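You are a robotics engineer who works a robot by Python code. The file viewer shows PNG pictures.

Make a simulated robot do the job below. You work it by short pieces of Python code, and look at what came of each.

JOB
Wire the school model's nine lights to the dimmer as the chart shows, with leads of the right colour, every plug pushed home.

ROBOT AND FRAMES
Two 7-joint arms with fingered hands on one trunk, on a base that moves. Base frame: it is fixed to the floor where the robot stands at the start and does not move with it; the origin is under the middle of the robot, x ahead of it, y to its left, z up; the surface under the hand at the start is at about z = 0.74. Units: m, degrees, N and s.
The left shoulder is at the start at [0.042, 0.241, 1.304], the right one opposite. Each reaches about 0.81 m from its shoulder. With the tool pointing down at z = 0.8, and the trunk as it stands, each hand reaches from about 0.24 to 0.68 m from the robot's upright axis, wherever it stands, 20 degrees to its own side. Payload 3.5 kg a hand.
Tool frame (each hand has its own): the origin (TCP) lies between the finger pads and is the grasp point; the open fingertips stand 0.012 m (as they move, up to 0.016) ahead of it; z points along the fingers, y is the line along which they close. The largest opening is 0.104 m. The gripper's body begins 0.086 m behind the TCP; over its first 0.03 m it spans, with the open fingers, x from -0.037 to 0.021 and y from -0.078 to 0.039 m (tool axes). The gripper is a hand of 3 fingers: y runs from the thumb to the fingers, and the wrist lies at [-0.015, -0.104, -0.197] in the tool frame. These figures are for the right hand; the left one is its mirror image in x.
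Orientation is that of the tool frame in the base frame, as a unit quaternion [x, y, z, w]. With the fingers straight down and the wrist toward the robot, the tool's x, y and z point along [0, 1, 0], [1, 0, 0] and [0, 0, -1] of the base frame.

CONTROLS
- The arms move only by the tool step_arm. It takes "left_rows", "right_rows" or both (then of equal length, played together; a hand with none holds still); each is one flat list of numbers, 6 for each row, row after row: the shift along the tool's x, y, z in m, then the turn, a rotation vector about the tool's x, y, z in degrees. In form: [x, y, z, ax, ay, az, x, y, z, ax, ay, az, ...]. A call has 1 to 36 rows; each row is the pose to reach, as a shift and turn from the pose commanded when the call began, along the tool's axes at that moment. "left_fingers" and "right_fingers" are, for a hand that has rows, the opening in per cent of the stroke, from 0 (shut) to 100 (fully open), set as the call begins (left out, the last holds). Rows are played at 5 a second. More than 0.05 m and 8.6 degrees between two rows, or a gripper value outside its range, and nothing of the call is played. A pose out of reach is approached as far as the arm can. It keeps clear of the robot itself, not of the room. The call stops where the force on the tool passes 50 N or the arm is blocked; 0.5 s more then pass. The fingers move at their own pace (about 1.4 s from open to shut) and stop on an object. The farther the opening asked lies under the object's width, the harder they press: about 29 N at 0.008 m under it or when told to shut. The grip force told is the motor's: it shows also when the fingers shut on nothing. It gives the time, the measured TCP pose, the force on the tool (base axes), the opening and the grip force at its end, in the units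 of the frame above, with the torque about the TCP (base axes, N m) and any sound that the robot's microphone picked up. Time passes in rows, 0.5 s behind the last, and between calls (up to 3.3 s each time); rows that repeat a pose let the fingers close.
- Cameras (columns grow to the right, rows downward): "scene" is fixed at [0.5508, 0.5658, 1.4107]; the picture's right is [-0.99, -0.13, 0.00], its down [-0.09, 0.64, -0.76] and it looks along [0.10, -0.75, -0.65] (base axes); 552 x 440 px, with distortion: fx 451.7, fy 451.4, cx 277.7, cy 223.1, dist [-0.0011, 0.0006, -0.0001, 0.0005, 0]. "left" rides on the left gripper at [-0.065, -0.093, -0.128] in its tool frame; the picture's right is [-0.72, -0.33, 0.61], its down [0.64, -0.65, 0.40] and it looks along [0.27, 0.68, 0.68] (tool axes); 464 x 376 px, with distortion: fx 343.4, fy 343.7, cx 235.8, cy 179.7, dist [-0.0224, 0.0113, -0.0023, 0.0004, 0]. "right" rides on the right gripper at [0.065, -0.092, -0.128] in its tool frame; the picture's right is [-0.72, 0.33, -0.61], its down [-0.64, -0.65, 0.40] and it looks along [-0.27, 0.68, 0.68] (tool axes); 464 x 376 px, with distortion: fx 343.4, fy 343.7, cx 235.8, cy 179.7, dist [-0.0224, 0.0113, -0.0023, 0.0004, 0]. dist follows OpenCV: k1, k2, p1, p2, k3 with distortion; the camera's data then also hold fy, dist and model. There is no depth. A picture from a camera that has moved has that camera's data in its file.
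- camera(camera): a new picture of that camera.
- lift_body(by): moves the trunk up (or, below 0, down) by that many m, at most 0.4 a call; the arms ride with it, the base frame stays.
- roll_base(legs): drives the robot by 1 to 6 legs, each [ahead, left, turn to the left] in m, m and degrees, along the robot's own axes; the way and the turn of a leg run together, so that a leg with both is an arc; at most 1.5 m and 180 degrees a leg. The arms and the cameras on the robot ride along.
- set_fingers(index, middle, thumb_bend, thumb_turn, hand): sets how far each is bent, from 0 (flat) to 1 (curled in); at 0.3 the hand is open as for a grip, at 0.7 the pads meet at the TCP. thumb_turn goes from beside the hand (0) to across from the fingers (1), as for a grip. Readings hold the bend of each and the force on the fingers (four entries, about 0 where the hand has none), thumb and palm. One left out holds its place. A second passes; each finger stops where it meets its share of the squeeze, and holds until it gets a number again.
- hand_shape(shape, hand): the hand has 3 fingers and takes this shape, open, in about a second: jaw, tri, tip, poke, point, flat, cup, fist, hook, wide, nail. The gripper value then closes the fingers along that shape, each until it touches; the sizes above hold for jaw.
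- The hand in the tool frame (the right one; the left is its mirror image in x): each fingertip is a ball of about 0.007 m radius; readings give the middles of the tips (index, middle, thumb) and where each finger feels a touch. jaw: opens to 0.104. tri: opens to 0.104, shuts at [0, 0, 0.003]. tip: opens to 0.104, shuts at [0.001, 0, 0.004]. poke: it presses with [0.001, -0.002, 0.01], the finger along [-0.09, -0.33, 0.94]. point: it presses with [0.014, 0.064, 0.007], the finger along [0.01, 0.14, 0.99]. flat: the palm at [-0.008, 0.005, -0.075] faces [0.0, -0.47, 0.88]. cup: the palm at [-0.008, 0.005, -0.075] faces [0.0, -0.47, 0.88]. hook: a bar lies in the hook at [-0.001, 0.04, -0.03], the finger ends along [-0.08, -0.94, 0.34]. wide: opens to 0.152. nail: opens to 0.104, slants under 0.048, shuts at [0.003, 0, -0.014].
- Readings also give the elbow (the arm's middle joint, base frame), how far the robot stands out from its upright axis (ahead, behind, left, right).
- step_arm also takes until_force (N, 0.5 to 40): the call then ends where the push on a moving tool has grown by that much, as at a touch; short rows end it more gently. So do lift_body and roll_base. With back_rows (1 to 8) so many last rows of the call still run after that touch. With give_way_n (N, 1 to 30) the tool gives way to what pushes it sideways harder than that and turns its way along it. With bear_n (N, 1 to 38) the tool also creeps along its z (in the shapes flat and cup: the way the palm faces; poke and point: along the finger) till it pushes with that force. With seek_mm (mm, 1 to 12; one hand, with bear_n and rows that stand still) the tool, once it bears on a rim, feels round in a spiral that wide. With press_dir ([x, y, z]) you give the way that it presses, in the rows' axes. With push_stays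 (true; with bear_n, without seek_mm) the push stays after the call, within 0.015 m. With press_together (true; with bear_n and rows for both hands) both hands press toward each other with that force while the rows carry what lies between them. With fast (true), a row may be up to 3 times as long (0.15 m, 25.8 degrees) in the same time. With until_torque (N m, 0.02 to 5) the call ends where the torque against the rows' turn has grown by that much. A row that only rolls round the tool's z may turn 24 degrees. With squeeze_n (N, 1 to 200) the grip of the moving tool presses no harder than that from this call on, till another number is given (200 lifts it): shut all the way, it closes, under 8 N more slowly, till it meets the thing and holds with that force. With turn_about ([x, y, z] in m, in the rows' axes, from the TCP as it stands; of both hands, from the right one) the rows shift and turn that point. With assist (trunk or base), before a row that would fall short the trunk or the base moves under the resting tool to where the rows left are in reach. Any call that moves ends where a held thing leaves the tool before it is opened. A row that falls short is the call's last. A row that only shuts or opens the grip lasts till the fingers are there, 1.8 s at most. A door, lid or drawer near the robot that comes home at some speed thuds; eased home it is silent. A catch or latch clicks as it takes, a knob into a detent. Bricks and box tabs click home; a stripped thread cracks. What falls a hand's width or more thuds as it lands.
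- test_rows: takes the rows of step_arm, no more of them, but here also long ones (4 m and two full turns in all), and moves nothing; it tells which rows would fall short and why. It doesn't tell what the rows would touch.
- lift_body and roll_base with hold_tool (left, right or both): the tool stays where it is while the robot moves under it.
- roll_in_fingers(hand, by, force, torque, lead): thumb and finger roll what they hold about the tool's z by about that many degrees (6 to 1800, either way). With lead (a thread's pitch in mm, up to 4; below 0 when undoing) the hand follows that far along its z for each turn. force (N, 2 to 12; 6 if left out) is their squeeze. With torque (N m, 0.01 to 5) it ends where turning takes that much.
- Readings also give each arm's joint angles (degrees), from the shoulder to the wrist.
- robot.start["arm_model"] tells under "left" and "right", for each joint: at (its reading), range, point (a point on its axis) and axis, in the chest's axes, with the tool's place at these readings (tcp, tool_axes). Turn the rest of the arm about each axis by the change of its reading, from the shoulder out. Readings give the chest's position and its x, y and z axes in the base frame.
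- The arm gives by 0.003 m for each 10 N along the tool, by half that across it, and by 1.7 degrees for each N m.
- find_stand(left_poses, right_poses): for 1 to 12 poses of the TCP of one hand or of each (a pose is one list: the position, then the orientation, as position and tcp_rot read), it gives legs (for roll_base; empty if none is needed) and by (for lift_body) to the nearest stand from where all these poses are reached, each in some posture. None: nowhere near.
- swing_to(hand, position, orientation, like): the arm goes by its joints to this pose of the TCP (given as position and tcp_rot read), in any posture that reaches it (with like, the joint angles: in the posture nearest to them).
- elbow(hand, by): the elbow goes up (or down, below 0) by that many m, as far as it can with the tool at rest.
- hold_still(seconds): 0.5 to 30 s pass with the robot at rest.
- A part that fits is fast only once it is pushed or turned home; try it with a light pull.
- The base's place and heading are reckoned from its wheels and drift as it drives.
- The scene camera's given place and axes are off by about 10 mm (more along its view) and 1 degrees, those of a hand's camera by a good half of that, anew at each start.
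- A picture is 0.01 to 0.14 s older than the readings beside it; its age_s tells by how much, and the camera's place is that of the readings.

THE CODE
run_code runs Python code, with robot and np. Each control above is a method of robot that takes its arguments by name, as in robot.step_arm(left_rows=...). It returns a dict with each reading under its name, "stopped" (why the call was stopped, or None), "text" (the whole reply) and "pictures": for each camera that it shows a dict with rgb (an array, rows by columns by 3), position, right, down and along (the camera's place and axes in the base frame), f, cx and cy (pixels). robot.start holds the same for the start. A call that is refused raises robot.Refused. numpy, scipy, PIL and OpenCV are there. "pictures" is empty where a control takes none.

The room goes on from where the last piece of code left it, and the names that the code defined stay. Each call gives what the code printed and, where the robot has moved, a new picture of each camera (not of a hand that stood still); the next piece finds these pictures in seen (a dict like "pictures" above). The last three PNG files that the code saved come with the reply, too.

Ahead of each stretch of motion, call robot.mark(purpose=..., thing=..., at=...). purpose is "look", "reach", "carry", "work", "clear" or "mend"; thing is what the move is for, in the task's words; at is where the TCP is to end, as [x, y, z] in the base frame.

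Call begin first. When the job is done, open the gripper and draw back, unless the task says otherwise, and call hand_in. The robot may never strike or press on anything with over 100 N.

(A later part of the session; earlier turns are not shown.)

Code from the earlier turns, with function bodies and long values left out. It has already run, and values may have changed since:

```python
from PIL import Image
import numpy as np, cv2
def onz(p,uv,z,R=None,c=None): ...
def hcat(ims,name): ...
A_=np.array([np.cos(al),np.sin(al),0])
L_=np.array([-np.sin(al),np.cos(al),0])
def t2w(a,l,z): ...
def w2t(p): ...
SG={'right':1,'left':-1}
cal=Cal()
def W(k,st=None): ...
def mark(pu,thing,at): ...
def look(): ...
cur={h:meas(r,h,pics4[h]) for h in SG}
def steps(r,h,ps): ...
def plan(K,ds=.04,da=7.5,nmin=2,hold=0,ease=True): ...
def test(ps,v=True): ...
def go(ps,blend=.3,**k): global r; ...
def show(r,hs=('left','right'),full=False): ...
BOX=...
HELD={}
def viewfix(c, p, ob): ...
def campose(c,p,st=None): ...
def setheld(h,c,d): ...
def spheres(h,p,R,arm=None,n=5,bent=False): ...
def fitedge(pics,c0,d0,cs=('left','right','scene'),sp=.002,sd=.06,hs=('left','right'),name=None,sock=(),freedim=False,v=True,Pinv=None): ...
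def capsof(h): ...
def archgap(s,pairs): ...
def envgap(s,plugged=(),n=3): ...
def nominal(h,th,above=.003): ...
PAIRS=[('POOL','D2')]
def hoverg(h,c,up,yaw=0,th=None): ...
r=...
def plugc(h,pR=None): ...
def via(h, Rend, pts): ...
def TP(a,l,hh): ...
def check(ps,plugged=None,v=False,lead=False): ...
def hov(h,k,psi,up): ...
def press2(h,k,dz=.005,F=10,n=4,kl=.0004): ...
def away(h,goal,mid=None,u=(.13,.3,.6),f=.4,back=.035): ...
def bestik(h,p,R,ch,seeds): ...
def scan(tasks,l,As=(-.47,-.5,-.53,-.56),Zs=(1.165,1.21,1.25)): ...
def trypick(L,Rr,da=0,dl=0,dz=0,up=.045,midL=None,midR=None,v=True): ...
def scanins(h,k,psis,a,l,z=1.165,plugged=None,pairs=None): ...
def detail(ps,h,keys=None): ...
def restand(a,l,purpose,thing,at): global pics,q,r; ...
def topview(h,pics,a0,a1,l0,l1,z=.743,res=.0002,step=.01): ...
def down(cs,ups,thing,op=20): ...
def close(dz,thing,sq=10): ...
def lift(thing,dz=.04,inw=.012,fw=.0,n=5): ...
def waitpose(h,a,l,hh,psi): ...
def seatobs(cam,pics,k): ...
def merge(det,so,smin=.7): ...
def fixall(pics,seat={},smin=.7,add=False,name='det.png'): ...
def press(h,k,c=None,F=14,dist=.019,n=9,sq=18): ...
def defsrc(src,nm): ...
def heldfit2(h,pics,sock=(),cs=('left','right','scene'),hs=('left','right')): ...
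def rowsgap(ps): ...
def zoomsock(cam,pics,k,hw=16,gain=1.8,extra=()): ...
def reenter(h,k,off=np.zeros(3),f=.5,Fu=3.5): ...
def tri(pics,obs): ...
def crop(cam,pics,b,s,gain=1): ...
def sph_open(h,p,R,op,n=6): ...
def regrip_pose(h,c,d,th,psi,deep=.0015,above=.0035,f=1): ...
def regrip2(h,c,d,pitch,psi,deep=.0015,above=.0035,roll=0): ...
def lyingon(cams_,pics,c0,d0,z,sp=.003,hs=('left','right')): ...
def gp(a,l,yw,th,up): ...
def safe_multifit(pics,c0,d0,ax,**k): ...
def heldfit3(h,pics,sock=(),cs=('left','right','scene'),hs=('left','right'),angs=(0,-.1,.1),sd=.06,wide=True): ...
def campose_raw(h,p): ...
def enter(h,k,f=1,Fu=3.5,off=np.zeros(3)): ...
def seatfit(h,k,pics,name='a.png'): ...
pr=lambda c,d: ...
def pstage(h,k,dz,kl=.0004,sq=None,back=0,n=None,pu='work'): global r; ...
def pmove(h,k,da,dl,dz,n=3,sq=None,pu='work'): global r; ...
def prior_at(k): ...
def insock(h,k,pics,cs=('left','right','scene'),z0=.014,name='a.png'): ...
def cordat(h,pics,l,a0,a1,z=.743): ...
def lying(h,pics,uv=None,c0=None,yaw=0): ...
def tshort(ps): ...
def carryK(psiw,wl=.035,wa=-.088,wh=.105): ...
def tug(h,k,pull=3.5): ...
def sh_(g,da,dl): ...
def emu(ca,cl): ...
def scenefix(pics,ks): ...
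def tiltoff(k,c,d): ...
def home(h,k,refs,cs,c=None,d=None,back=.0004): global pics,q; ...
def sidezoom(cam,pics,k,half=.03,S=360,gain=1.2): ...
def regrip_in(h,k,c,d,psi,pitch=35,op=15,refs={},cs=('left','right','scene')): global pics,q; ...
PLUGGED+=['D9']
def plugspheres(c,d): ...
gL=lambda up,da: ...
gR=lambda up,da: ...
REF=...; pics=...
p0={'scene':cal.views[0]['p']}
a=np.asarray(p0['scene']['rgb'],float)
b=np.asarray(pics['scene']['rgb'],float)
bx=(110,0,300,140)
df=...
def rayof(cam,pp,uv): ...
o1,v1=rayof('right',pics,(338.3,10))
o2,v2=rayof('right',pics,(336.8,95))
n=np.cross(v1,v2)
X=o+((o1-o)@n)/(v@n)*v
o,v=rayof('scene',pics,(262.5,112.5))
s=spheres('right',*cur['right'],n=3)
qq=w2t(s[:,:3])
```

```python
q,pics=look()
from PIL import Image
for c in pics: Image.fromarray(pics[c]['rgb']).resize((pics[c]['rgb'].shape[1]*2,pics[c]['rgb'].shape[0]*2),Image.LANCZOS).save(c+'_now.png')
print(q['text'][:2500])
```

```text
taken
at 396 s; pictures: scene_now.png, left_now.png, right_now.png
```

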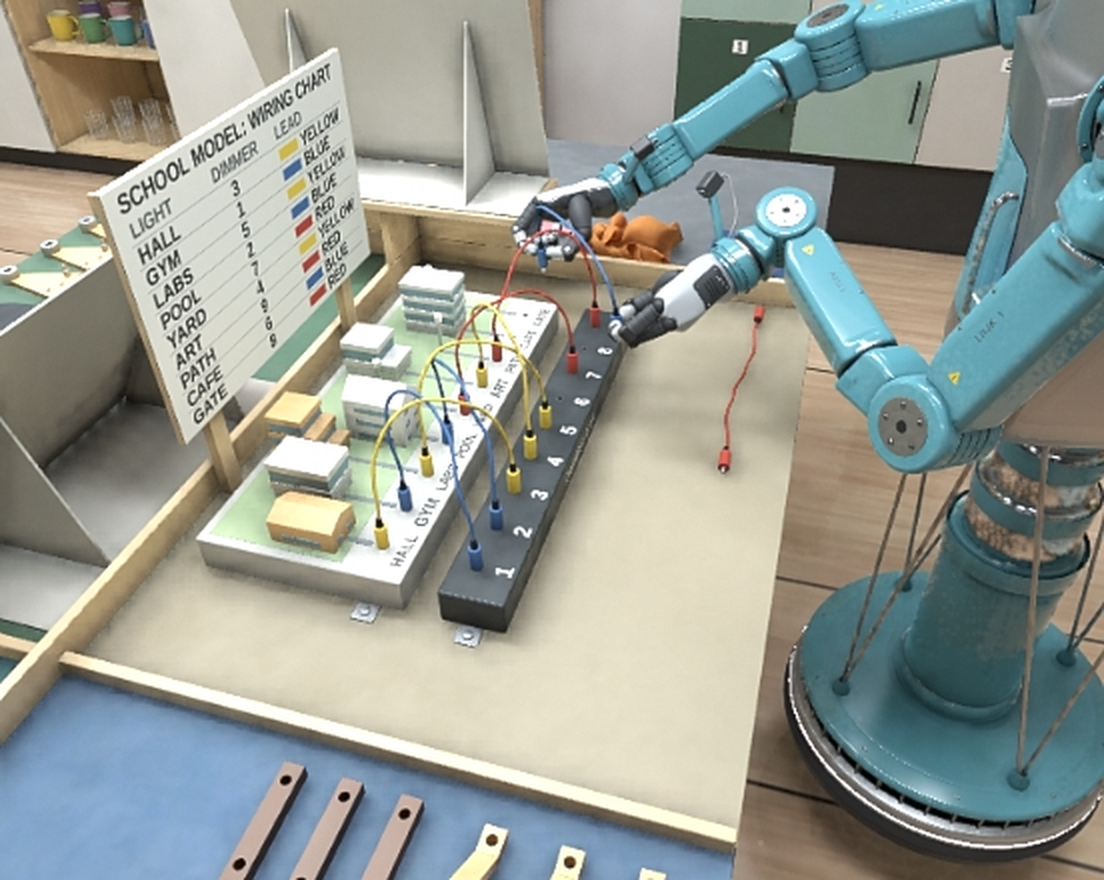

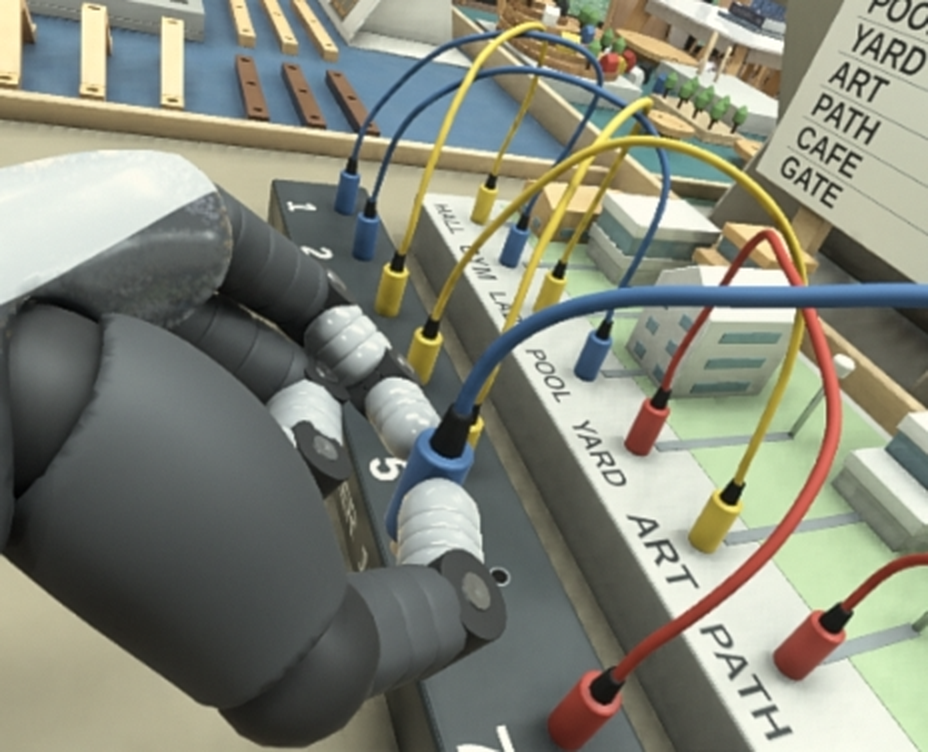

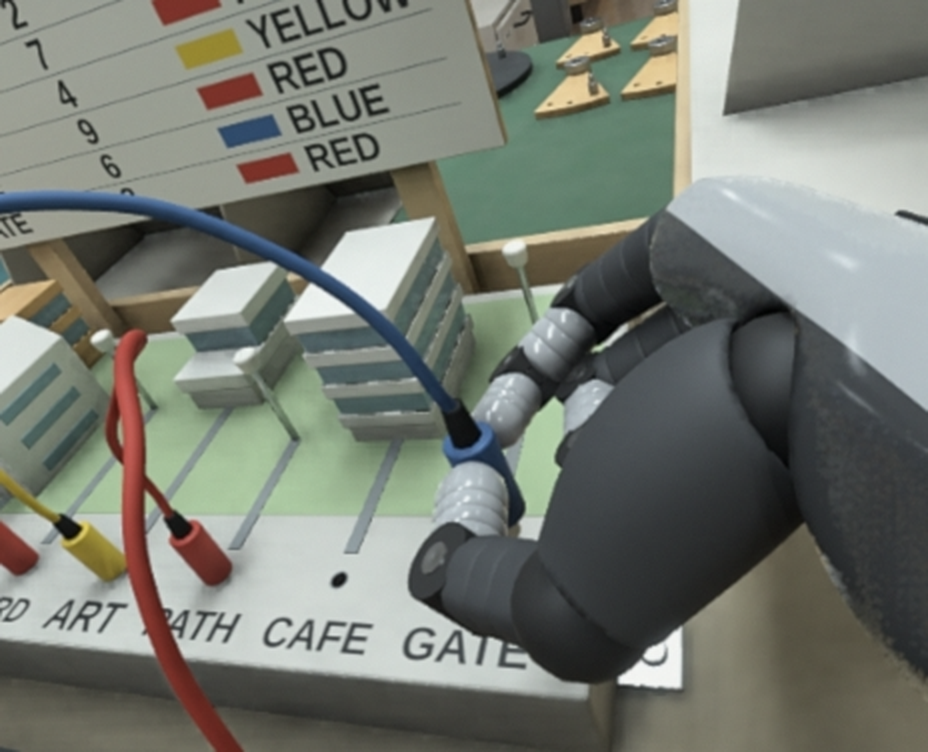

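```python
BOX.append((0.115,0.45,-0.445,-0.296,0.885)); BOX.append((0.122,0.45,-0.445,-0.31,1.3)); BOX.append((0.19,0.215,-0.232,-0.216,0.84))
print(len(BOX))
for h in SG: print(h,envgap(spheres(h,*cur[h]),PLUGGED,4))
scanins('right','CAFE',(60,70,80,90),-.516,-.209)
scanins('left','D6',(-10,-2,6),-.516,-.209)
R=cur['right'][1]; print('tool z',np.round([R[:,2]@A_,R[:,2]@L_,R[2,2]],2), np.degrees(np.arctan2(R[:,2]@L_,R[:,2]@A_)))
R=cur['left'][1]; print('tool z',np.round([R[:,2]@A_,R[:,2]@L_,R[2,2]],2), np.degrees(np.arctan2(R[:,2]@L_,R[:,2]@A_)))
print(PAIRS)
```

```text
16
right [(-0.003, 'box13'), (0.008, 'box14'), (0.064, 'D9'), (0.072, 'box1')]
left [(0.078, 'D7'), (0.093, 'box0'), (0.096, 'D5'), (0.127, 'box12')]
right CAFE 60 margin 18 [ 43.  -5. -38.  55. -17. -25. 108.] [(0.005, 'box1'), (0.006, 'D9'), (0.027, 'box0'), (0.037, 'box8')] [(-0.011, 'PATH'), (0.064, 'YARD')]
right CAFE 70 margin 25 [ 50.   2. -49.  52.   8. -18.  94.] [(0.005, 'box1'), (0.012, 'D9'), (0.028, 'box0'), (0.029, 'box8')] [(0.002, 'PATH'), (0.073, 'YARD')]
right CAFE 80 margin 30 [ 64.   7. -81.  44.  44.  -4.  88.] [(0.005, 'box1'), (0.022, 'box8'), (0.026, 'D9'), (0.031, 'box0')] [(0.004, 'PATH'), (0.08, 'YARD')]
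right CAFE 90 margin 23 [  74.    0. -112.   26.   25.   19.  132.] [(0.005, 'box1'), (0.018, 'box8'), (0.034, 'box0'), (0.035, 'box13')] [(0.01, 'PATH'), (0.084, 'YARD')]
left D6 -10 margin 13 [ 27. -10. -31.  73. -64. -86. 154.] [(0.005, 'box0'), (0.008, 'D7'), (0.015, 'D5'), (0.043, 'box12')] [(0.012, 'YARD'), (0.023, 'LABS')]
left D6 -2 margin 17 [ 23.  -6. -31.  81. -61. -80. 148.] [(0.005, 'box0'), (0.01, 'D5'), (0.011, 'D7'), (0.043, 'box12')] [(0.017, 'LABS'), (0.019, 'YARD')]
left D6 6 margin 21 [ 20.  -2. -32.  87. -57. -73. 143.] [(0.004, 'D5'), (0.005, 'box0'), (0.014, 'D7'), (0.043, 'box12')] [(0.011, 'LABS'), (0.024, 'YARD')]
tool z [ 0.1   0.85 -0.52] 83.43315218320964
tool z [ 0.83  0.02 -0.56] 1.627076233332669
[('POOL', 'D2'), ('LABS', 'D5'), ('GYM', 'D1'), ('HALL', 'D3'), ('YARD', 'D7'), ('ART', 'D4'), ('PATH', 'D9')]
at 396 s; pictures: none, as the robot has not moved
```

```python
cR,RR=hov('right','CAFE',82,.010); cL,RL=hov('left','D6',-2,.022)
c0=plugc('right',cur['right'])
K={'right':via('right',RR,[(.22,c0-.009*A_+.010*L_,.1),(.6,TP(.086,-.205,.058),.6),(1,cR,1)]),
   'left':via('left',RL,[(.55,TP(-.035,-.065,.078),.6),(1,cL,1)])}
ps=plan(K,ds=.016,da=5)
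check(ps,v=True); test(ps)
for i,(p,R) in enumerate(ps['right']): print(i,w2t(p),envgap(spheres('right',p,R),PLUGGED,2),sorted(archgap(spheres('right',p,R),PAIRS))[:1])
```

```text
11 rows; hand gap [0.118 0.115 0.111 0.105 0.099 0.091 0.083 0.074 0.065 0.057 0.051] joint margin 13.4
    right env [((-0.0, 0), 'box13'), ((0.011, 0), 'box14'), ((0.021, 10), 'box8')] arch [((0.016, 10), 'PATH'), ((0.078, 10), 'YARD')]
    left env [((0.017, 10), 'D7'), ((0.018, 10), 'D5'), ((0.036, 10), 'box0')] arch [((0.015, 10), 'LABS'), ((0.016, 10), 'YARD')]
    boot spread [0.213 0.209 0.205 0.2   0.194 0.187 0.179 0.17  0.162 0.154 0.148]
11 rows: every row is in reach
0 [ 0.0797 -0.242   0.852 ] [(-0.0, 'box13'), (0.011, 'box14')] [(0.044, 'PATH')]
1 [ 0.0761 -0.2388  0.852 ] [(0.004, 'box13'), (0.015, 'box14')] [(0.04, 'PATH')]
2 [ 0.074  -0.2336  0.852 ] [(0.009, 'box13'), (0.018, 'box14')] [(0.035, 'PATH')]
3 [ 0.0757 -0.2253  0.8491] [(0.009, 'box13'), (0.017, 'box14')] [(0.032, 'PATH')]
4 [ 0.0807 -0.214   0.8419] [(0.005, 'box13'), (0.018, 'box14')] [(0.028, 'PATH')]
5 [ 0.0864 -0.202   0.8334] [(0.007, 'box13'), (0.022, 'box14')] [(0.026, 'PATH')]
6 [ 0.0901 -0.1912  0.8263] [(0.014, 'box13'), (0.03, 'box14')] [(0.027, 'PATH')]
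7 [ 0.0933 -0.1814  0.8196] [(0.022, 'box13'), (0.032, 'box8')] [(0.028, 'PATH')]
8 [ 0.0958 -0.1727  0.8135] [(0.026, 'box8'), (0.03, 'box13')] [(0.029, 'PATH')]
9 [ 0.0977 -0.1657  0.8084] [(0.023, 'box8'), (0.028, 'box1')] [(0.022, 'PATH')]
10 [ 0.099  -0.1607  0.8047] [(0.021, 'box8'), (0.024, 'box1')] [(0.016, 'PATH')]
at 396 s; pictures: scene
```

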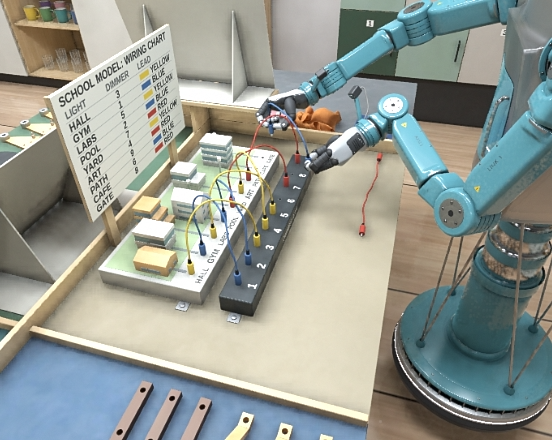

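```python
cR,RR=hov('right','CAFE',82,.014)
K={'right':via('right',RR,[(.22,c0-.010*A_+.012*L_,.1),(.6,TP(.082,-.198,.060),.6),(1,cR,1)]),
   'left':via('left',RL,[(.55,TP(-.035,-.065,.078),.6),(1,cL,1)])}
ps=plan(K,ds=.02,da=5)
check(ps)
print([envgap(spheres('right',p,R),PLUGGED,1)[0] for p,R in ps['right']])
mark('mend','blue lead off the shelf edge, to CAFE and dimmer 6',ps['right'][-1][0])
go(ps); show(r)
q,pics=look(); print(cal.used, REF)
```

```text
9 rows; hand gap 0.051 joint margin 13.7
    right env [((0.001, 0), 'box13'), ((0.012, 0), 'box14'), ((0.021, 8), 'box8')] arch [((0.019, 8), 'PATH'), ((0.078, 8), 'YARD')]
    left env [((0.017, 8), 'D7'), ((0.018, 8), 'D5'), ((0.036, 8), 'box0')] arch [((0.015, 8), 'LABS'), ((0.016, 8), 'YARD')]
[(0.001, 'box13'), (0.008, 'box13'), (0.012, 'box13'), (0.01, 'box13'), (0.016, 'box13'), (0.024, 'box13'), (0.029, 'box8'), (0.024, 'box8'), (0.021, 'box8')]
t 398.8 stopped None []
  left tcp [ 0.0089 -0.0545  0.8149] cur [ 0.0077 -0.0547  0.8161] F [0.7, -0.2, -0.4] T [0.02, -0.02, -0.01] w 0.0081 g 4.5 ff [3.3, 0.1, 0.0, 0.1, 3.2, 0.0]
      tips [-0.0035, 0.0099, -0.0147] [-0.0023, -0.0139, -0.0154] touch [[-0.0031, 0.0051, -0.013], None, [-0.0028, -0.0082, -0.0127]]
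  right tcp [ 0.0976 -0.162   0.8067] cur [ 0.0986 -0.1611  0.8081] F [-1.3, -0.3, 0.2] T [0.0, -0.01, 0.0] w 0.0073 g 3.9 ff [3.7, 0.1, 0.1, 0.1, 3.6, 0.1]
      tips [0.0031, 0.01, -0.0132] [0.0032, -0.0129, -0.0154] touch [[0.0032, 0.0056, -0.0133], None, [0.0025, -0.0085, -0.0132]]
['POOL', 'D2', 'LABS', 'D5', 'GYM', 'D1', 'HALL', 'D3', 'YARD', 'D7', 'ART', 'D4', 'PATH', 'D9', 'CAFE', 'D6'] {'right': ['PATH', 'ART'], 'left': ['YARD', 'POOL', 'PATH', 'LABS']}
at 399 s; pictures: scene, right, left
```

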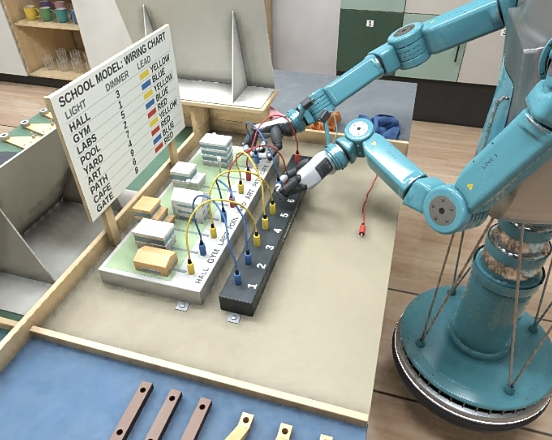

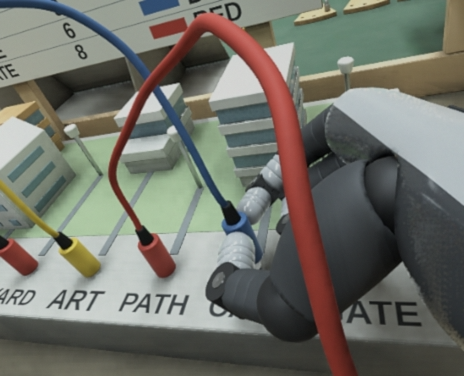

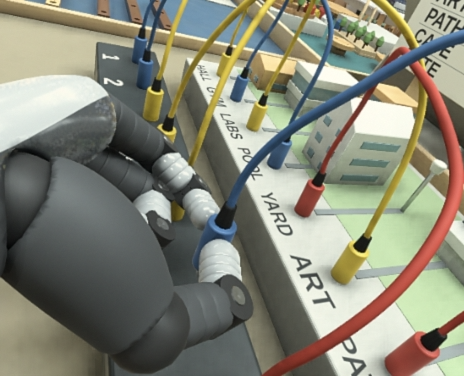

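```python
REF={'right':['PATH','ART'],'left':['YARD','ART','LABS','D2','D3']}
fixall(pics,REF,name=None)
HELD['right']['c']=np.array([-.0036,-.0017,-.0072])
c,d=heldfit3('right',pics,sock=['CAFE']); hcat(fitedge.ims,'a.png')
cRf,dRf=c,d
print(w2t(c+.022*d)-w2t(W('CAFE')))
crop('scene',pics,(225,95,345,215),7)
```

```text
right PATH off [0.2 2.3] d [-0.019 -0.001 -1.   ]
right ART off [-0.1  2.5] d [ 0.022 -0.048 -0.999]
left YARD off [2.1 1.3] d [-0.02  -0.064 -0.998]
left ART off [2.4 0.8] d [ 0.008 -0.058 -0.998]
left LABS off [2.  1.4] d [-0.008  0.003 -1.   ]
left D2 off [0.8 2. ] d [ 0.023  0.004 -1.   ]
left D3 off [1.4 1.4] d [-0.009  0.009 -1.   ]
left ['YARD', 'ART', 'LABS', 'D2', 'D3'] [-1.   0.1 -1. ]
right ['PATH', 'ART'] [ 0.3 -1.3 -0.8]
score 46.1 edge [('right', 27), ('scene', 24)] shift [ 0.  0. -0.] c [ 0.0955 -0.1687  0.807 ] d [-0.02  -0.07  -0.997] tip [ 0.095  -0.1703  0.785 ] rms 0.36 
   in tool [-5.2 -2.  -6.2] [-0.883 -0.01   0.47 ] lean 28.0 pt-p [-1.3  0.6 -0.5]
[-0.002  -0.0025  0.006 ]
at 399 s; pictures: a.png
```

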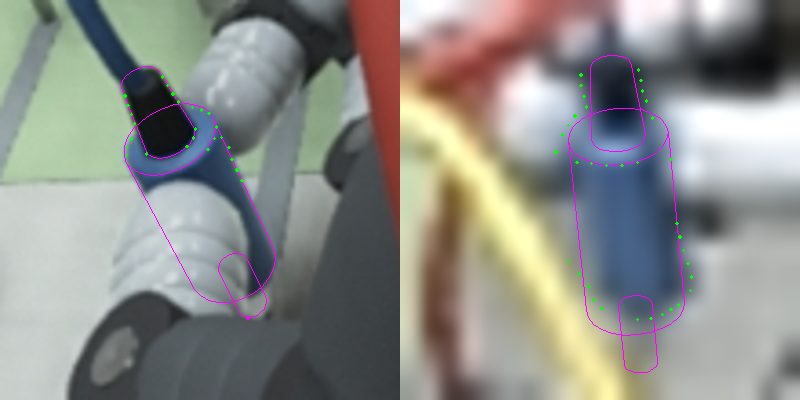

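```python
scenefix(pics,['D9'])
c,d=heldfit3('right',pics,sock=['CAFE']); ims=list(fitedge.ims)
print(w2t(c+.022*d)-w2t(W('CAFE')))
hcat(ims,'a.png')
Image.fromarray(pics['scene']['rgb'][95:215,225:345]).resize((840,840),Image.LANCZOS).save('b.png')
```

```text
score 46.1 edge [('right', 27), ('scene', 24)] shift [ 0.  0. -0.] c [ 0.0955 -0.1687  0.807 ] d [-0.02  -0.07  -0.997] tip [ 0.095  -0.1703  0.785 ] rms 0.36 
   in tool [-5.2 -2.  -6.2] [-0.883 -0.01   0.47 ] lean 28.0 pt-p [-1.3  0.6 -0.5]
[-0.002  -0.0025  0.006 ]
at 399 s; pictures: a.png, b.png
```

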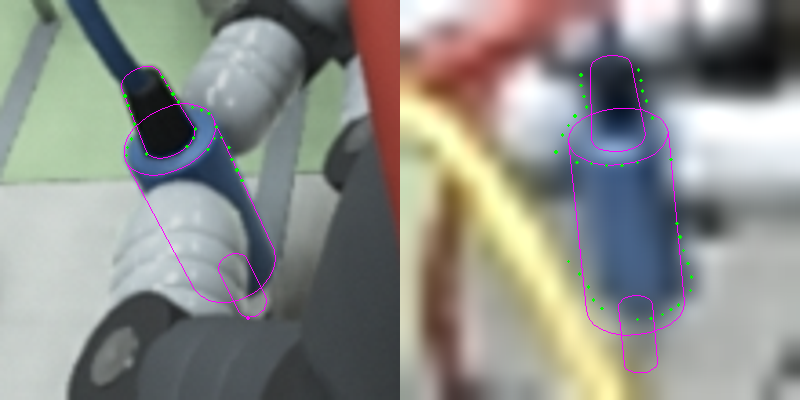

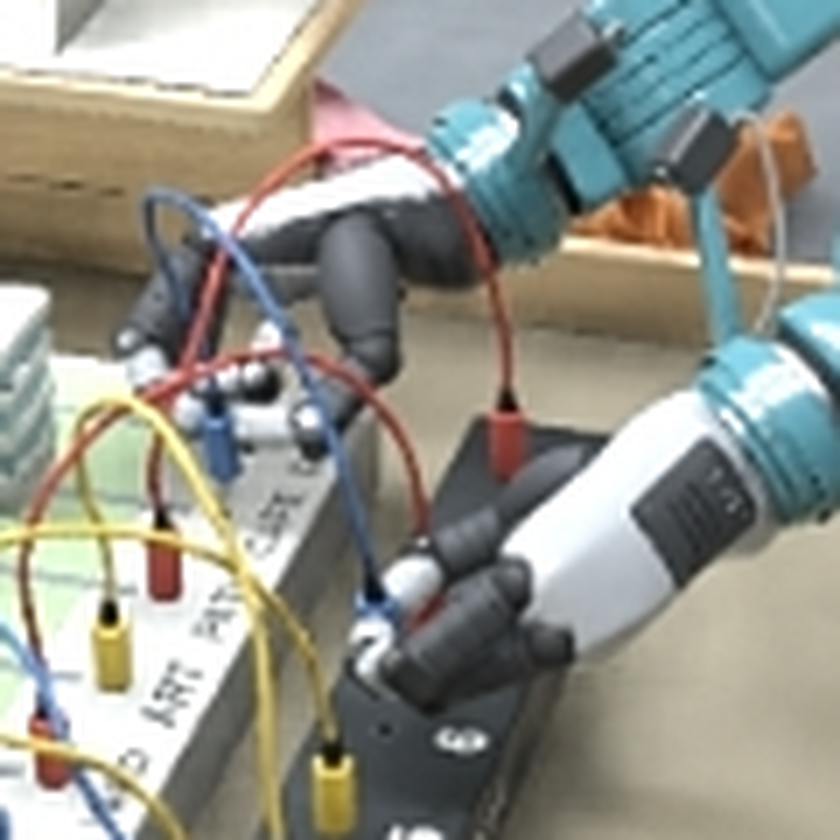

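```python
try:
    fixall(pics,{'right':['PATH','ART'],'left':['YARD','ART','LABS','D2','D3'],'scene':['PATH','ART','D9','D5']},name=None)
except Exception as e: print('err',e)
c,d=heldfit3('right',pics,sock=['CAFE']); ims=list(fitedge.ims); print(w2t(c+.022*d)-w2t(W('CAFE')))
c2,d2=heldfit3('right',pics,sock=['CAFE'],cs=('right',)); ims+=list(fitedge.ims); print(w2t(c2+.022*d2)-w2t(W('CAFE')))
hcat(ims,'a.png')
```

```text
right PATH off [0.1 0.1] d [-0.013  0.003 -1.   ]
right ART off [-0.2 -0.1] d [ 0.027 -0.041 -0.999]
left YARD off [-0.   0.1] d [-0.009 -0.054 -0.998]
left ART off [0.1 0. ] d [ 0.014 -0.054 -0.998]
left LABS off [ 0.  -0.5] d [-0.007  0.008 -1.   ]
left D2 off [-0.4 -0.1] d [ 0.023  0.006 -1.   ]
left D3 off [ 0.2 -0.2] d [-0.007  0.017 -1.   ]
scene PATH off [ 1.4 -2.3] d [ 0.001  0.    -1.   ]
scene ART off [ 0.5 -1.5] d [-0.  0. -1.]
scene D9 off [ 2.6 -5.2] d [-0.003  0.    -1.   ]
scene D5 off [ 0.8 -1.6] d [-0.001 -0.    -1.   ]
err 'scene'
score 46.1 edge [('right', 27), ('scene', 24)] shift [ 0.  0. -0.] c [ 0.0955 -0.1687  0.807 ] d [-0.02  -0.07  -0.997] tip [ 0.095  -0.1703  0.785 ] rms 0.36 
   in tool [-5.2 -2.  -6.2] [-0.883 -0.01   0.47 ] lean 28.0 pt-p [-1.3  0.6 -0.5]
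[-0.002  -0.0025  0.006 ]
score 25.4 edge [('right', 27)] shift [ 0.1  0.  -0.1] c [ 0.0964 -0.1682  0.806 ] d [-0.013 -0.066 -0.998] tip [ 0.0962 -0.1697  0.7841] rms 0.27 
   in tool [-5.6 -1.1 -5.1] [-0.881 -0.003  0.474] lean 28.3 pt-p [-1.3  0.6 -0.5]
[-0.0008 -0.0019  0.005 ]
at 399 s; pictures: a.png
```

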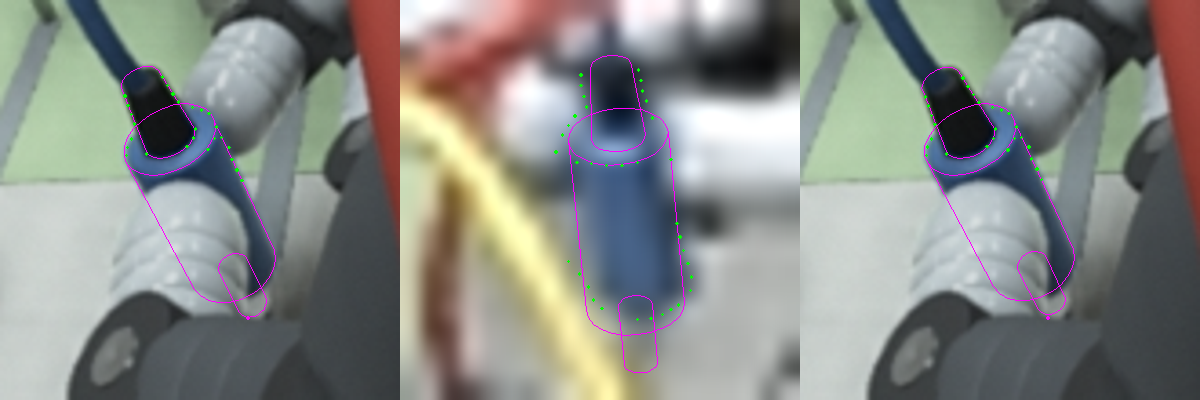

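```python
def scenefix2(pics,ks):
    p=pics['scene']; p.pop('fix',None)
    so={k:seatobs('scene',pics,k) for k in ks}
    return viewfix('scene',p,{k:v['uv'] for k,v in so.items()})
print(scenefix2(pics,['PATH','D9']))
c,d=heldfit3('right',pics,sock=['CAFE']); ims=list(fitedge.ims); print(w2t(c+.022*d)-w2t(W('CAFE')))
hcat(ims,'a.png')
```

```text
    t_=TILT.get(k,(0,0)); c=c-t_[0]*A_-t_[1]*L_
    off=w2t(c)-w2t(W(k)); print(cam,k,'off',(off[:2]*1e3).round(1),'d',d.round(3))
    return dict(uv=proj(p,(c-.0128*Z_)[None],R,cc_)[0],sc=.95,im=fitedge.ims[0],off=off)

scene PATH off [ 1.4 -2.3] d [ 0.001  0.    -1.   ]
scene D9 off [ 2.6 -5.2] d [-0.003  0.    -1.   ]
[-0.0001  0.0001 -0.0002  0.0016  0.0001 -0.0008]
score 48.6 edge [('right', 27), ('scene', 27)] shift [ 0.  0. -0.] c [ 0.0951 -0.1689  0.8073] d [-0.023 -0.069 -0.997] tip [ 0.0946 -0.1704  0.7853] rms 0.37 
   in tool [-5.  -2.4 -6.5] [-0.882 -0.013  0.47 ] lean 28.0 pt-p [-1.3  0.6 -0.5]
[-0.0024 -0.0026  0.0063]
at 399 s; pictures: a.png
```

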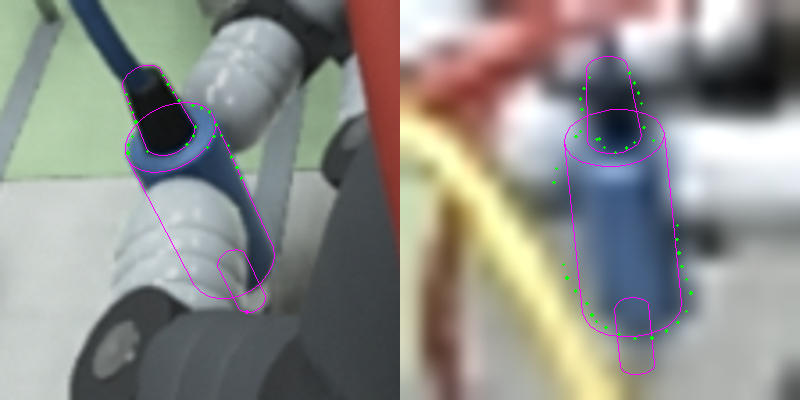

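```python
setheld('right',c-.0003*A_,d)
enter('right','CAFE',f=.8)
q,pics=look(); fixall(pics,REF,name=None); scenefix2(pics,['PATH','D9'])
c,d=insock('right','CAFE',pics,z0=.018,cs=('right','scene'))
```

```text
t 400.6 stopped None []
  right tcp [ 0.1013 -0.1602  0.7964] cur [ 0.1009 -0.1597  0.7963] F [0.8, 0.2, 3.1] T [0.0, 0.0, -0.01] w 0.0079 g 8.4 ff [5.5, 0.1, 0.1, 0.0, 5.3, 0.0]
      tips [0.0038, 0.0098, -0.0136] [0.0023, -0.0143, -0.0151] touch [[0.0033, 0.0051, -0.0116], None, [0.0018, -0.008, -0.0119]]
tip rel socket [-0. -0. -6.]
right PATH off [0.9 2.1] d [-0.021 -0.007 -1.   ]
right ART off [0.4 2.2] d [ 0.021 -0.053 -0.998]
left YARD off [2.2 1.4] d [-0.017 -0.061 -0.998]
left ART off [2.4 0.9] d [ 0.009 -0.056 -0.998]
left LABS off [2.1 1.5] d [-0.008  0.003 -1.   ]
left D2 off [0.8 2.1] d [ 0.019  0.004 -1.   ]
left D3 off [1.5 1.6] d [-0.008  0.011 -1.   ]
left ['YARD', 'ART', 'LABS', 'D2', 'D3'] [-1. -0. -1.]
right ['PATH', 'ART'] [-0.2 -0.9 -0.9]
scene PATH off [ 1.4 -2.3] d [ 0.001  0.    -1.   ]
scene D9 off [ 2.7 -5. ] d [-0.003  0.    -1.   ]
score 57.1 edge [('right', 32), ('scene', 32)] shift [ 0.  0. -0.] c [ 0.0983 -0.1676  0.7979] d [-0.063 -0.012 -0.998] tip [ 0.097  -0.1678  0.7759] rms 0.4 
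    proud mm 6.1 off [1.3 0.2]
at 401 s; pictures: scene, right, a.png
```

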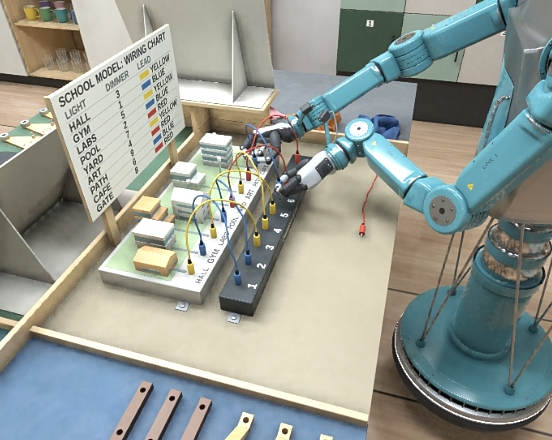

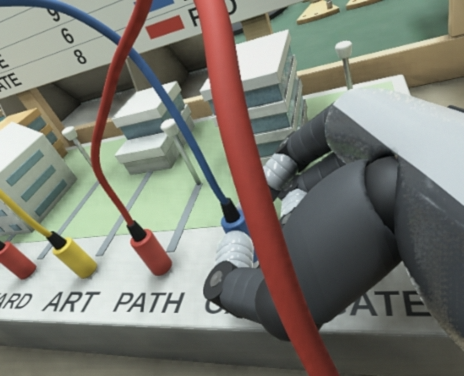

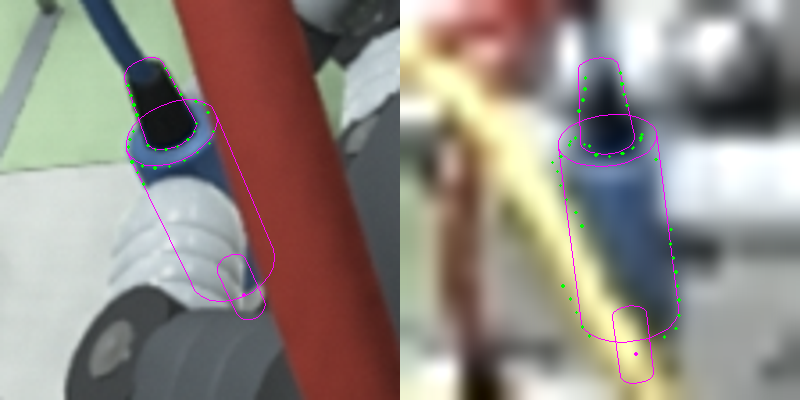

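```python
ok,c,d=home('right','CAFE',{'right':['PATH','ART']},('right','scene'),c,d); print(ok)
```

```text
stage None False F [-1.  -0.2  8.3] tcp [ 0.099  -0.1606  0.7912] g 14.9 [12.5, 0.1] [[0.005, 0.0055, -0.0121], None, [0.0024, -0.0078, -0.0122]]
right PATH off [1.6 3.1] d [-0.029 -0.013 -0.999]
right ART off [1.2 3.8] d [ 0.016 -0.059 -0.998]
right ['PATH', 'ART'] [-0.1 -1.  -1.7]
score 52.4 edge [('right', 30), ('scene', 28)] shift [ 0.  0. -0.] c [ 0.0972 -0.1675  0.7949] d [-0.008 -0.015 -1.   ] tip [ 0.097  -0.1678  0.7729] rms 0.33 
    proud mm 3.0 off [0.2 0.3]
  stage None True F [4.6 0.9 9.3] tcp [ 0.0995 -0.1608  0.7863] g 19.0 [20.9, 0.1] [[0.0009, 0.0056, -0.0098], None, [0.0038, -0.0072, -0.0122]]
right PATH off [1.9 1.8] d [-0.025 -0.01  -1.   ]
right ART off [1.5 2.2] d [ 0.018 -0.057 -0.998]
right ['PATH', 'ART'] [-0.7 -0.3 -1.2]
score 41.9 edge [('right', 21), ('scene', 27)] shift [ 0.  0. -0.] c [ 0.098  -0.168   0.7907] d [-0.07   0.014 -0.997] tip [ 0.0965 -0.1677  0.7687] rms 0.3 
    proud mm -1.2 off [ 1.  -0.2]
True
at 403 s; pictures: scene, right, a.png
```

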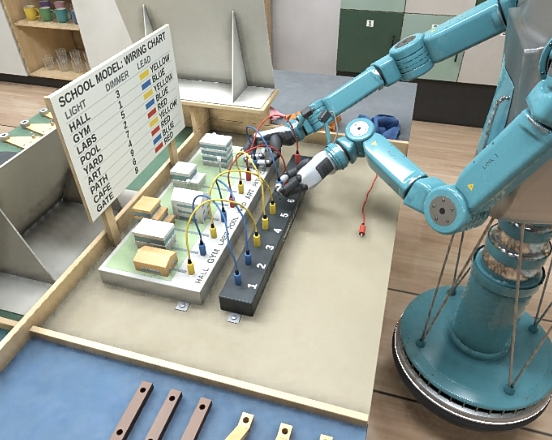

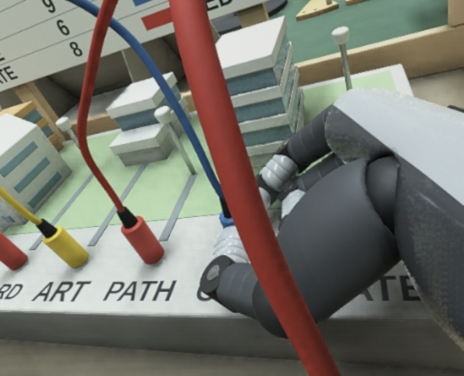

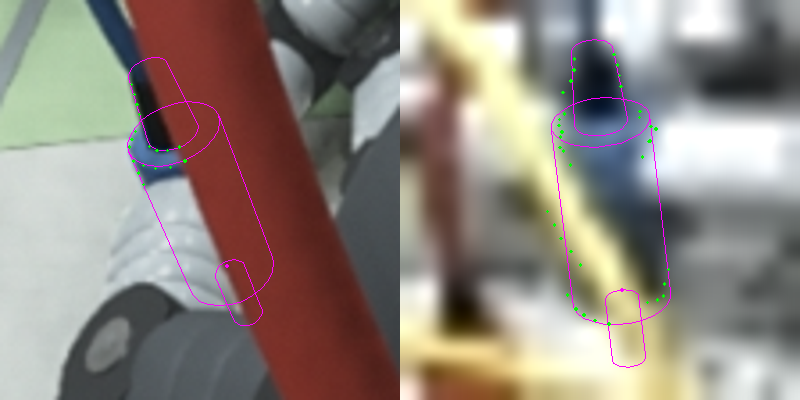

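```python
held=tug('right','CAFE'); print(held); show(r)
q,pics=look(); fixall(pics,{'right':['PATH','ART'],'left':['YARD','ART','LABS','D2','D3']},name=None); scenefix2(pics,['D5','D9'])
c,d=insock('right','CAFE',pics,cs=('right','scene'),name=None); ims=list(fitedge.ims)
c,d=heldfit3('left',pics,sock=['D6']); ims+=list(fitedge.ims); print(w2t(c+.022*d)-w2t(W('D6')))
hcat(ims,'a.png')
```

```text
!! off by right [-0.6369 -1.0193 -4.3538]
tug F [-0.1  1.8 -8.4]  []
True
t 405.0 stopped None []
  left tcp [ 0.0084 -0.0533  0.8162] cur [ 0.0077 -0.0547  0.8161] F [-0.2, -0.1, 1.3] T [-0.01, 0.02, 0.02] w 0.0081 g 4.8 ff [3.4, 0.0, 0.0, 0.0, 3.2, 0.0]
      tips [-0.0035, 0.0099, -0.0147] [-0.0023, -0.0139, -0.0154] touch [[-0.0032, 0.0055, -0.0133], None, [-0.0032, -0.008, -0.0129]]
  right tcp [ 0.0991 -0.1619  0.7914] cur [ 0.0996 -0.1608  0.7957] F [0.1, 1.8, -8.4] T [0.08, -0.02, -0.05] w 0.0054 g 18.4 ff [14.9, 0.0, 0.0, 0.0, 15.6, 0.1]
      tips [0.0041, 0.0099, -0.0138] [0.0013, -0.0117, -0.015] touch [[0.0008, 0.0054, -0.0096], None, [0.0009, -0.0066, -0.01]]
right PATH off [1.2 1.5] d [-0.014 -0.002 -1.   ]
right ART off [0.7 1.6] d [ 0.023 -0.05  -0.998]
left YARD off [ 0.1 -0.5] d [-0.007 -0.056 -0.998]
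left ART off [ 0.5 -0.6] d [ 0.016 -0.054 -0.998]
left LABS off [-0.1 -1.4] d [-0.005  0.006 -1.   ]
left D2 off [-0.7 -1.9] d [ 0.023  0.007 -1.   ]
left D3 off [-0.1 -1.7] d [-0.008  0.018 -1.   ]
left ['YARD', 'ART', 'LABS', 'D2', 'D3'] [-0.2  0.6 -0.1]
right ['PATH', 'ART'] [-0.4 -0.5 -0.7]
scene D5 off [ 0.9 -1.7] d [-0.002 -0.    -1.   ]
scene D9 off [ 2.7 -5.3] d [-0.003  0.    -1.   ]
score 38.0 edge [('right', 13), ('scene', 31)] shift [ 0.  0. -0.] c [ 0.0968 -0.1681  0.7924] d [ 0.012  0.027 -1.   ] tip [ 0.097  -0.1675  0.7704] rms 0.37 
    proud mm 0.6 off [-0.2 -0.3]
score 53.9 edge [('left', 45), ('scene', 16)] shift [ 0.  0. -0.] c [ 0.0008 -0.0556  0.8186] d [-0.038 -0.037 -0.999] tip [-0.0001 -0.0564  0.7967] rms 0.43 
   in tool [ 1.6 -0.7 -7.2] [ 0.867 -0.035  0.497] lean 29.8 pt-p [ 0.2  0.6 -0.1]
[-0.0001 -0.0005  0.0176]
at 405 s; pictures: scene, right, a.png
```

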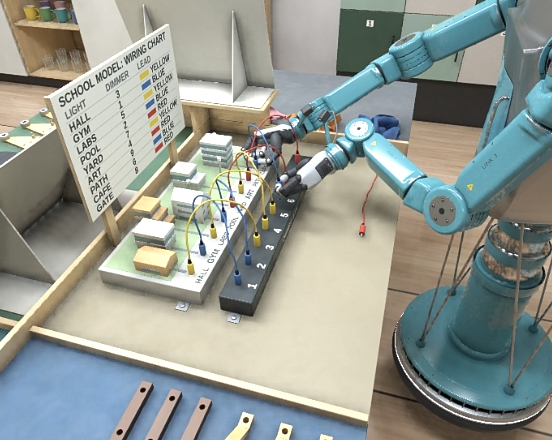

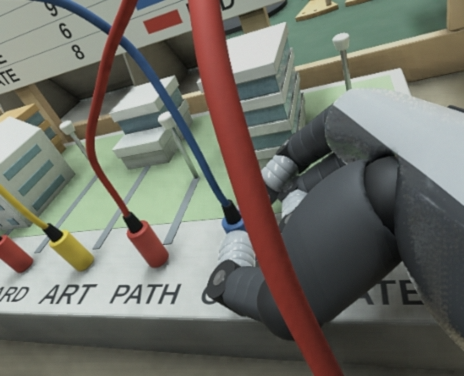

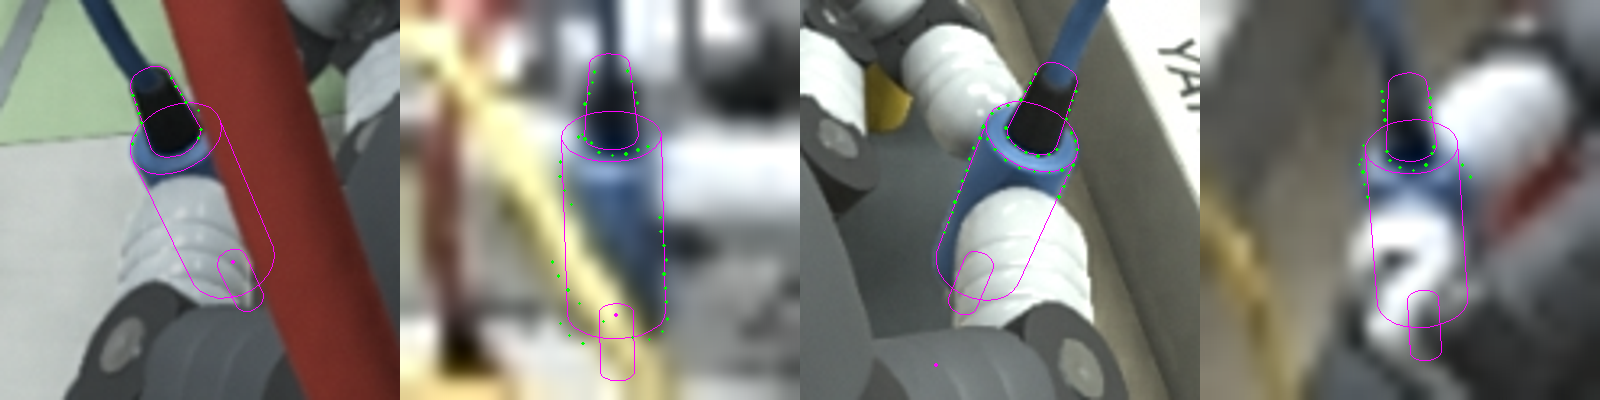

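```python
cL6,dL6=c,d
PLUGGED.append('CAFE')
print(w2t(W('R3R')),w2t(W('R3L')))
cur_b=dict(cur)
g=hoverg('right',W('R3R'),.03,0)
K={'right':away('right',g,mid=t2w(.02,-.31,.86),u=(.08,.28,.6),f=.3,back=.04)}
ps=plan(K,ds=.04,da=8); print(steps(None,'right',ps['right']))
check(ps,plugged=[k for k in PLUGGED if k!='CAFE'],v=True); test(ps)
for i,(p,R) in enumerate(ps['right']):
    s=sph_open('right',p,R,19); print(i,w2t(p),envgap(s,PLUGGED,3),sorted(archgap(s,PAIRS))[:1])
```

```text
[-0.2011 -0.3651  0.747 ] [-0.2018 -0.0357  0.747 ]
(np.float64(0.026008709323439762), np.float64(7.633111301299933))
26 rows; hand gap [0.058 0.058 0.058 0.058 0.061 0.065 0.071 0.079 0.083 0.089 0.098 0.109 0.121 0.128 0.124 0.11  0.093 0.075 0.058 0.044 0.037 0.039 0.048 0.062 0.073 0.082] joint margin -9.2
    right env [((-0.0, 9), 'box13'), ((0.012, 9), 'box14'), ((0.014, 0), 'box1')] arch [((0.012, 0), 'PATH'), ((0.08, 0), 'YARD')]
    boot spread [0.15  0.15  0.15  0.15  0.153 0.157 0.163 0.17  0.177 0.187 0.2   0.215 0.231 0.244 0.253 0.258 0.264 0.27  0.279 0.289 0.301 0.314 0.328 0.341 0.353 0.364]
26 rows: every row is in reach
0 [ 0.0996 -0.1608  0.7957] [(0.004, 'CAFE'), (0.014, 'box1'), (0.017, 'box8')] [(0.012, 'PATH')]
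1 [ 0.0996 -0.1608  0.7957] [(0.004, 'CAFE'), (0.014, 'box1'), (0.017, 'box8')] [(0.012, 'PATH')]
2 [ 0.0996 -0.1608  0.7957] [(0.004, 'CAFE'), (0.014, 'box1'), (0.017, 'box8')] [(0.012, 'PATH')]
3 [ 0.0995 -0.1616  0.7962] [(0.004, 'CAFE'), (0.014, 'box1'), (0.018, 'box8')] [(0.013, 'PATH')]
4 [ 0.0991 -0.1654  0.7985] [(0.006, 'CAFE'), (0.017, 'box1'), (0.019, 'box8')] [(0.016, 'PATH')]
5 [ 0.0983 -0.1721  0.8024] [(0.01, 'CAFE'), (0.02, 'box1'), (0.022, 'box8')] [(0.024, 'PATH')]
6 [ 0.0971 -0.1812  0.8075] [(0.019, 'CAFE'), (0.02, 'box13'), (0.026, 'box1')] [(0.032, 'PATH')]
7 [ 0.0953 -0.1914  0.813 ] [(0.011, 'box13'), (0.026, 'box14'), (0.029, 'CAFE')] [(0.031, 'PATH')]
8 [ 0.0926 -0.2027  0.8186] [(0.003, 'box13'), (0.018, 'box14'), (0.038, 'D9')] [(0.031, 'PATH')]
9 [ 0.0868 -0.2187  0.8262] [(-0.0, 'box13'), (0.012, 'box14'), (0.041, 'D9')] [(0.032, 'PATH')]
10 [ 0.078  -0.2382  0.835 ] [(0.005, 'box13'), (0.015, 'box14'), (0.044, 'D9')] [(0.035, 'PATH')]
11 [ 0.0665 -0.2593  0.844 ] [(0.0, 'box13'), (0.015, 'box14'), (0.055, 'D9')] [(0.043, 'PATH')]
12 [ 0.0527 -0.2798  0.852 ] [(0.01, 'box13'), (0.017, 'box14'), (0.071, 'D9')] [(0.058, 'PATH')]
13 [ 0.0373 -0.2973  0.8577] [(0.025, 'box13'), (0.032, 'box14'), (0.086, 'D9')] [(0.074, 'PATH')]
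14 [ 0.0208 -0.3096  0.86  ] [(0.042, 'box13'), (0.048, 'box14'), (0.096, 'D9')] [(0.085, 'PATH')]
15 [ 0.003  -0.3182  0.8587] [(0.059, 'box13'), (0.066, 'box14'), (0.101, 'box0')] [(0.094, 'PATH')]
16 [-0.017  -0.3265  0.8549] [(0.078, 'box13'), (0.085, 'box14'), (0.098, 'box10')] [(0.1, 'PATH')]
17 [-0.0386 -0.3345  0.8487] [(0.093, 'box10'), (0.099, 'box13'), (0.101, 'box0')] [(0.107, 'PATH')]
18 [-0.0612 -0.3419  0.8406] [(0.084, 'box10'), (0.1, 'box0'), (0.107, 'box12')] [(0.116, 'PATH')]
19 [-0.0843 -0.3486  0.8311] [(0.073, 'box10'), (0.097, 'box12'), (0.099, 'box0')] [(0.121, 'PATH')]
20 [-0.1073 -0.3545  0.8205] [(0.063, 'box10'), (0.086, 'box12'), (0.1, 'box0')] [(0.129, 'PATH')]
21 [-0.1297 -0.3596  0.8094] [(0.053, 'box10'), (0.075, 'box12'), (0.104, 'box0')] [(0.14, 'PATH')]
22 [-0.1508 -0.3639  0.7984] [(0.045, 'box10'), (0.063, 'box12'), (0.107, 'box0')] [(0.152, 'PATH')]
23 [-0.1701 -0.3673  0.7877] [(0.039, 'box10'), (0.052, 'box12'), (0.114, 'box0')] [(0.164, 'PATH')]
24 [-0.187  -0.37    0.7781] [(0.036, 'box10'), (0.042, 'box12'), (0.123, 'box0')] [(0.175, 'PATH')]
25 [-0.2011 -0.372   0.7698] [(0.032, 'box10'), (0.033, 'box12'), (0.132, 'box0')] [(0.186, 'PATH')]
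at 405 s; pictures: scene
```

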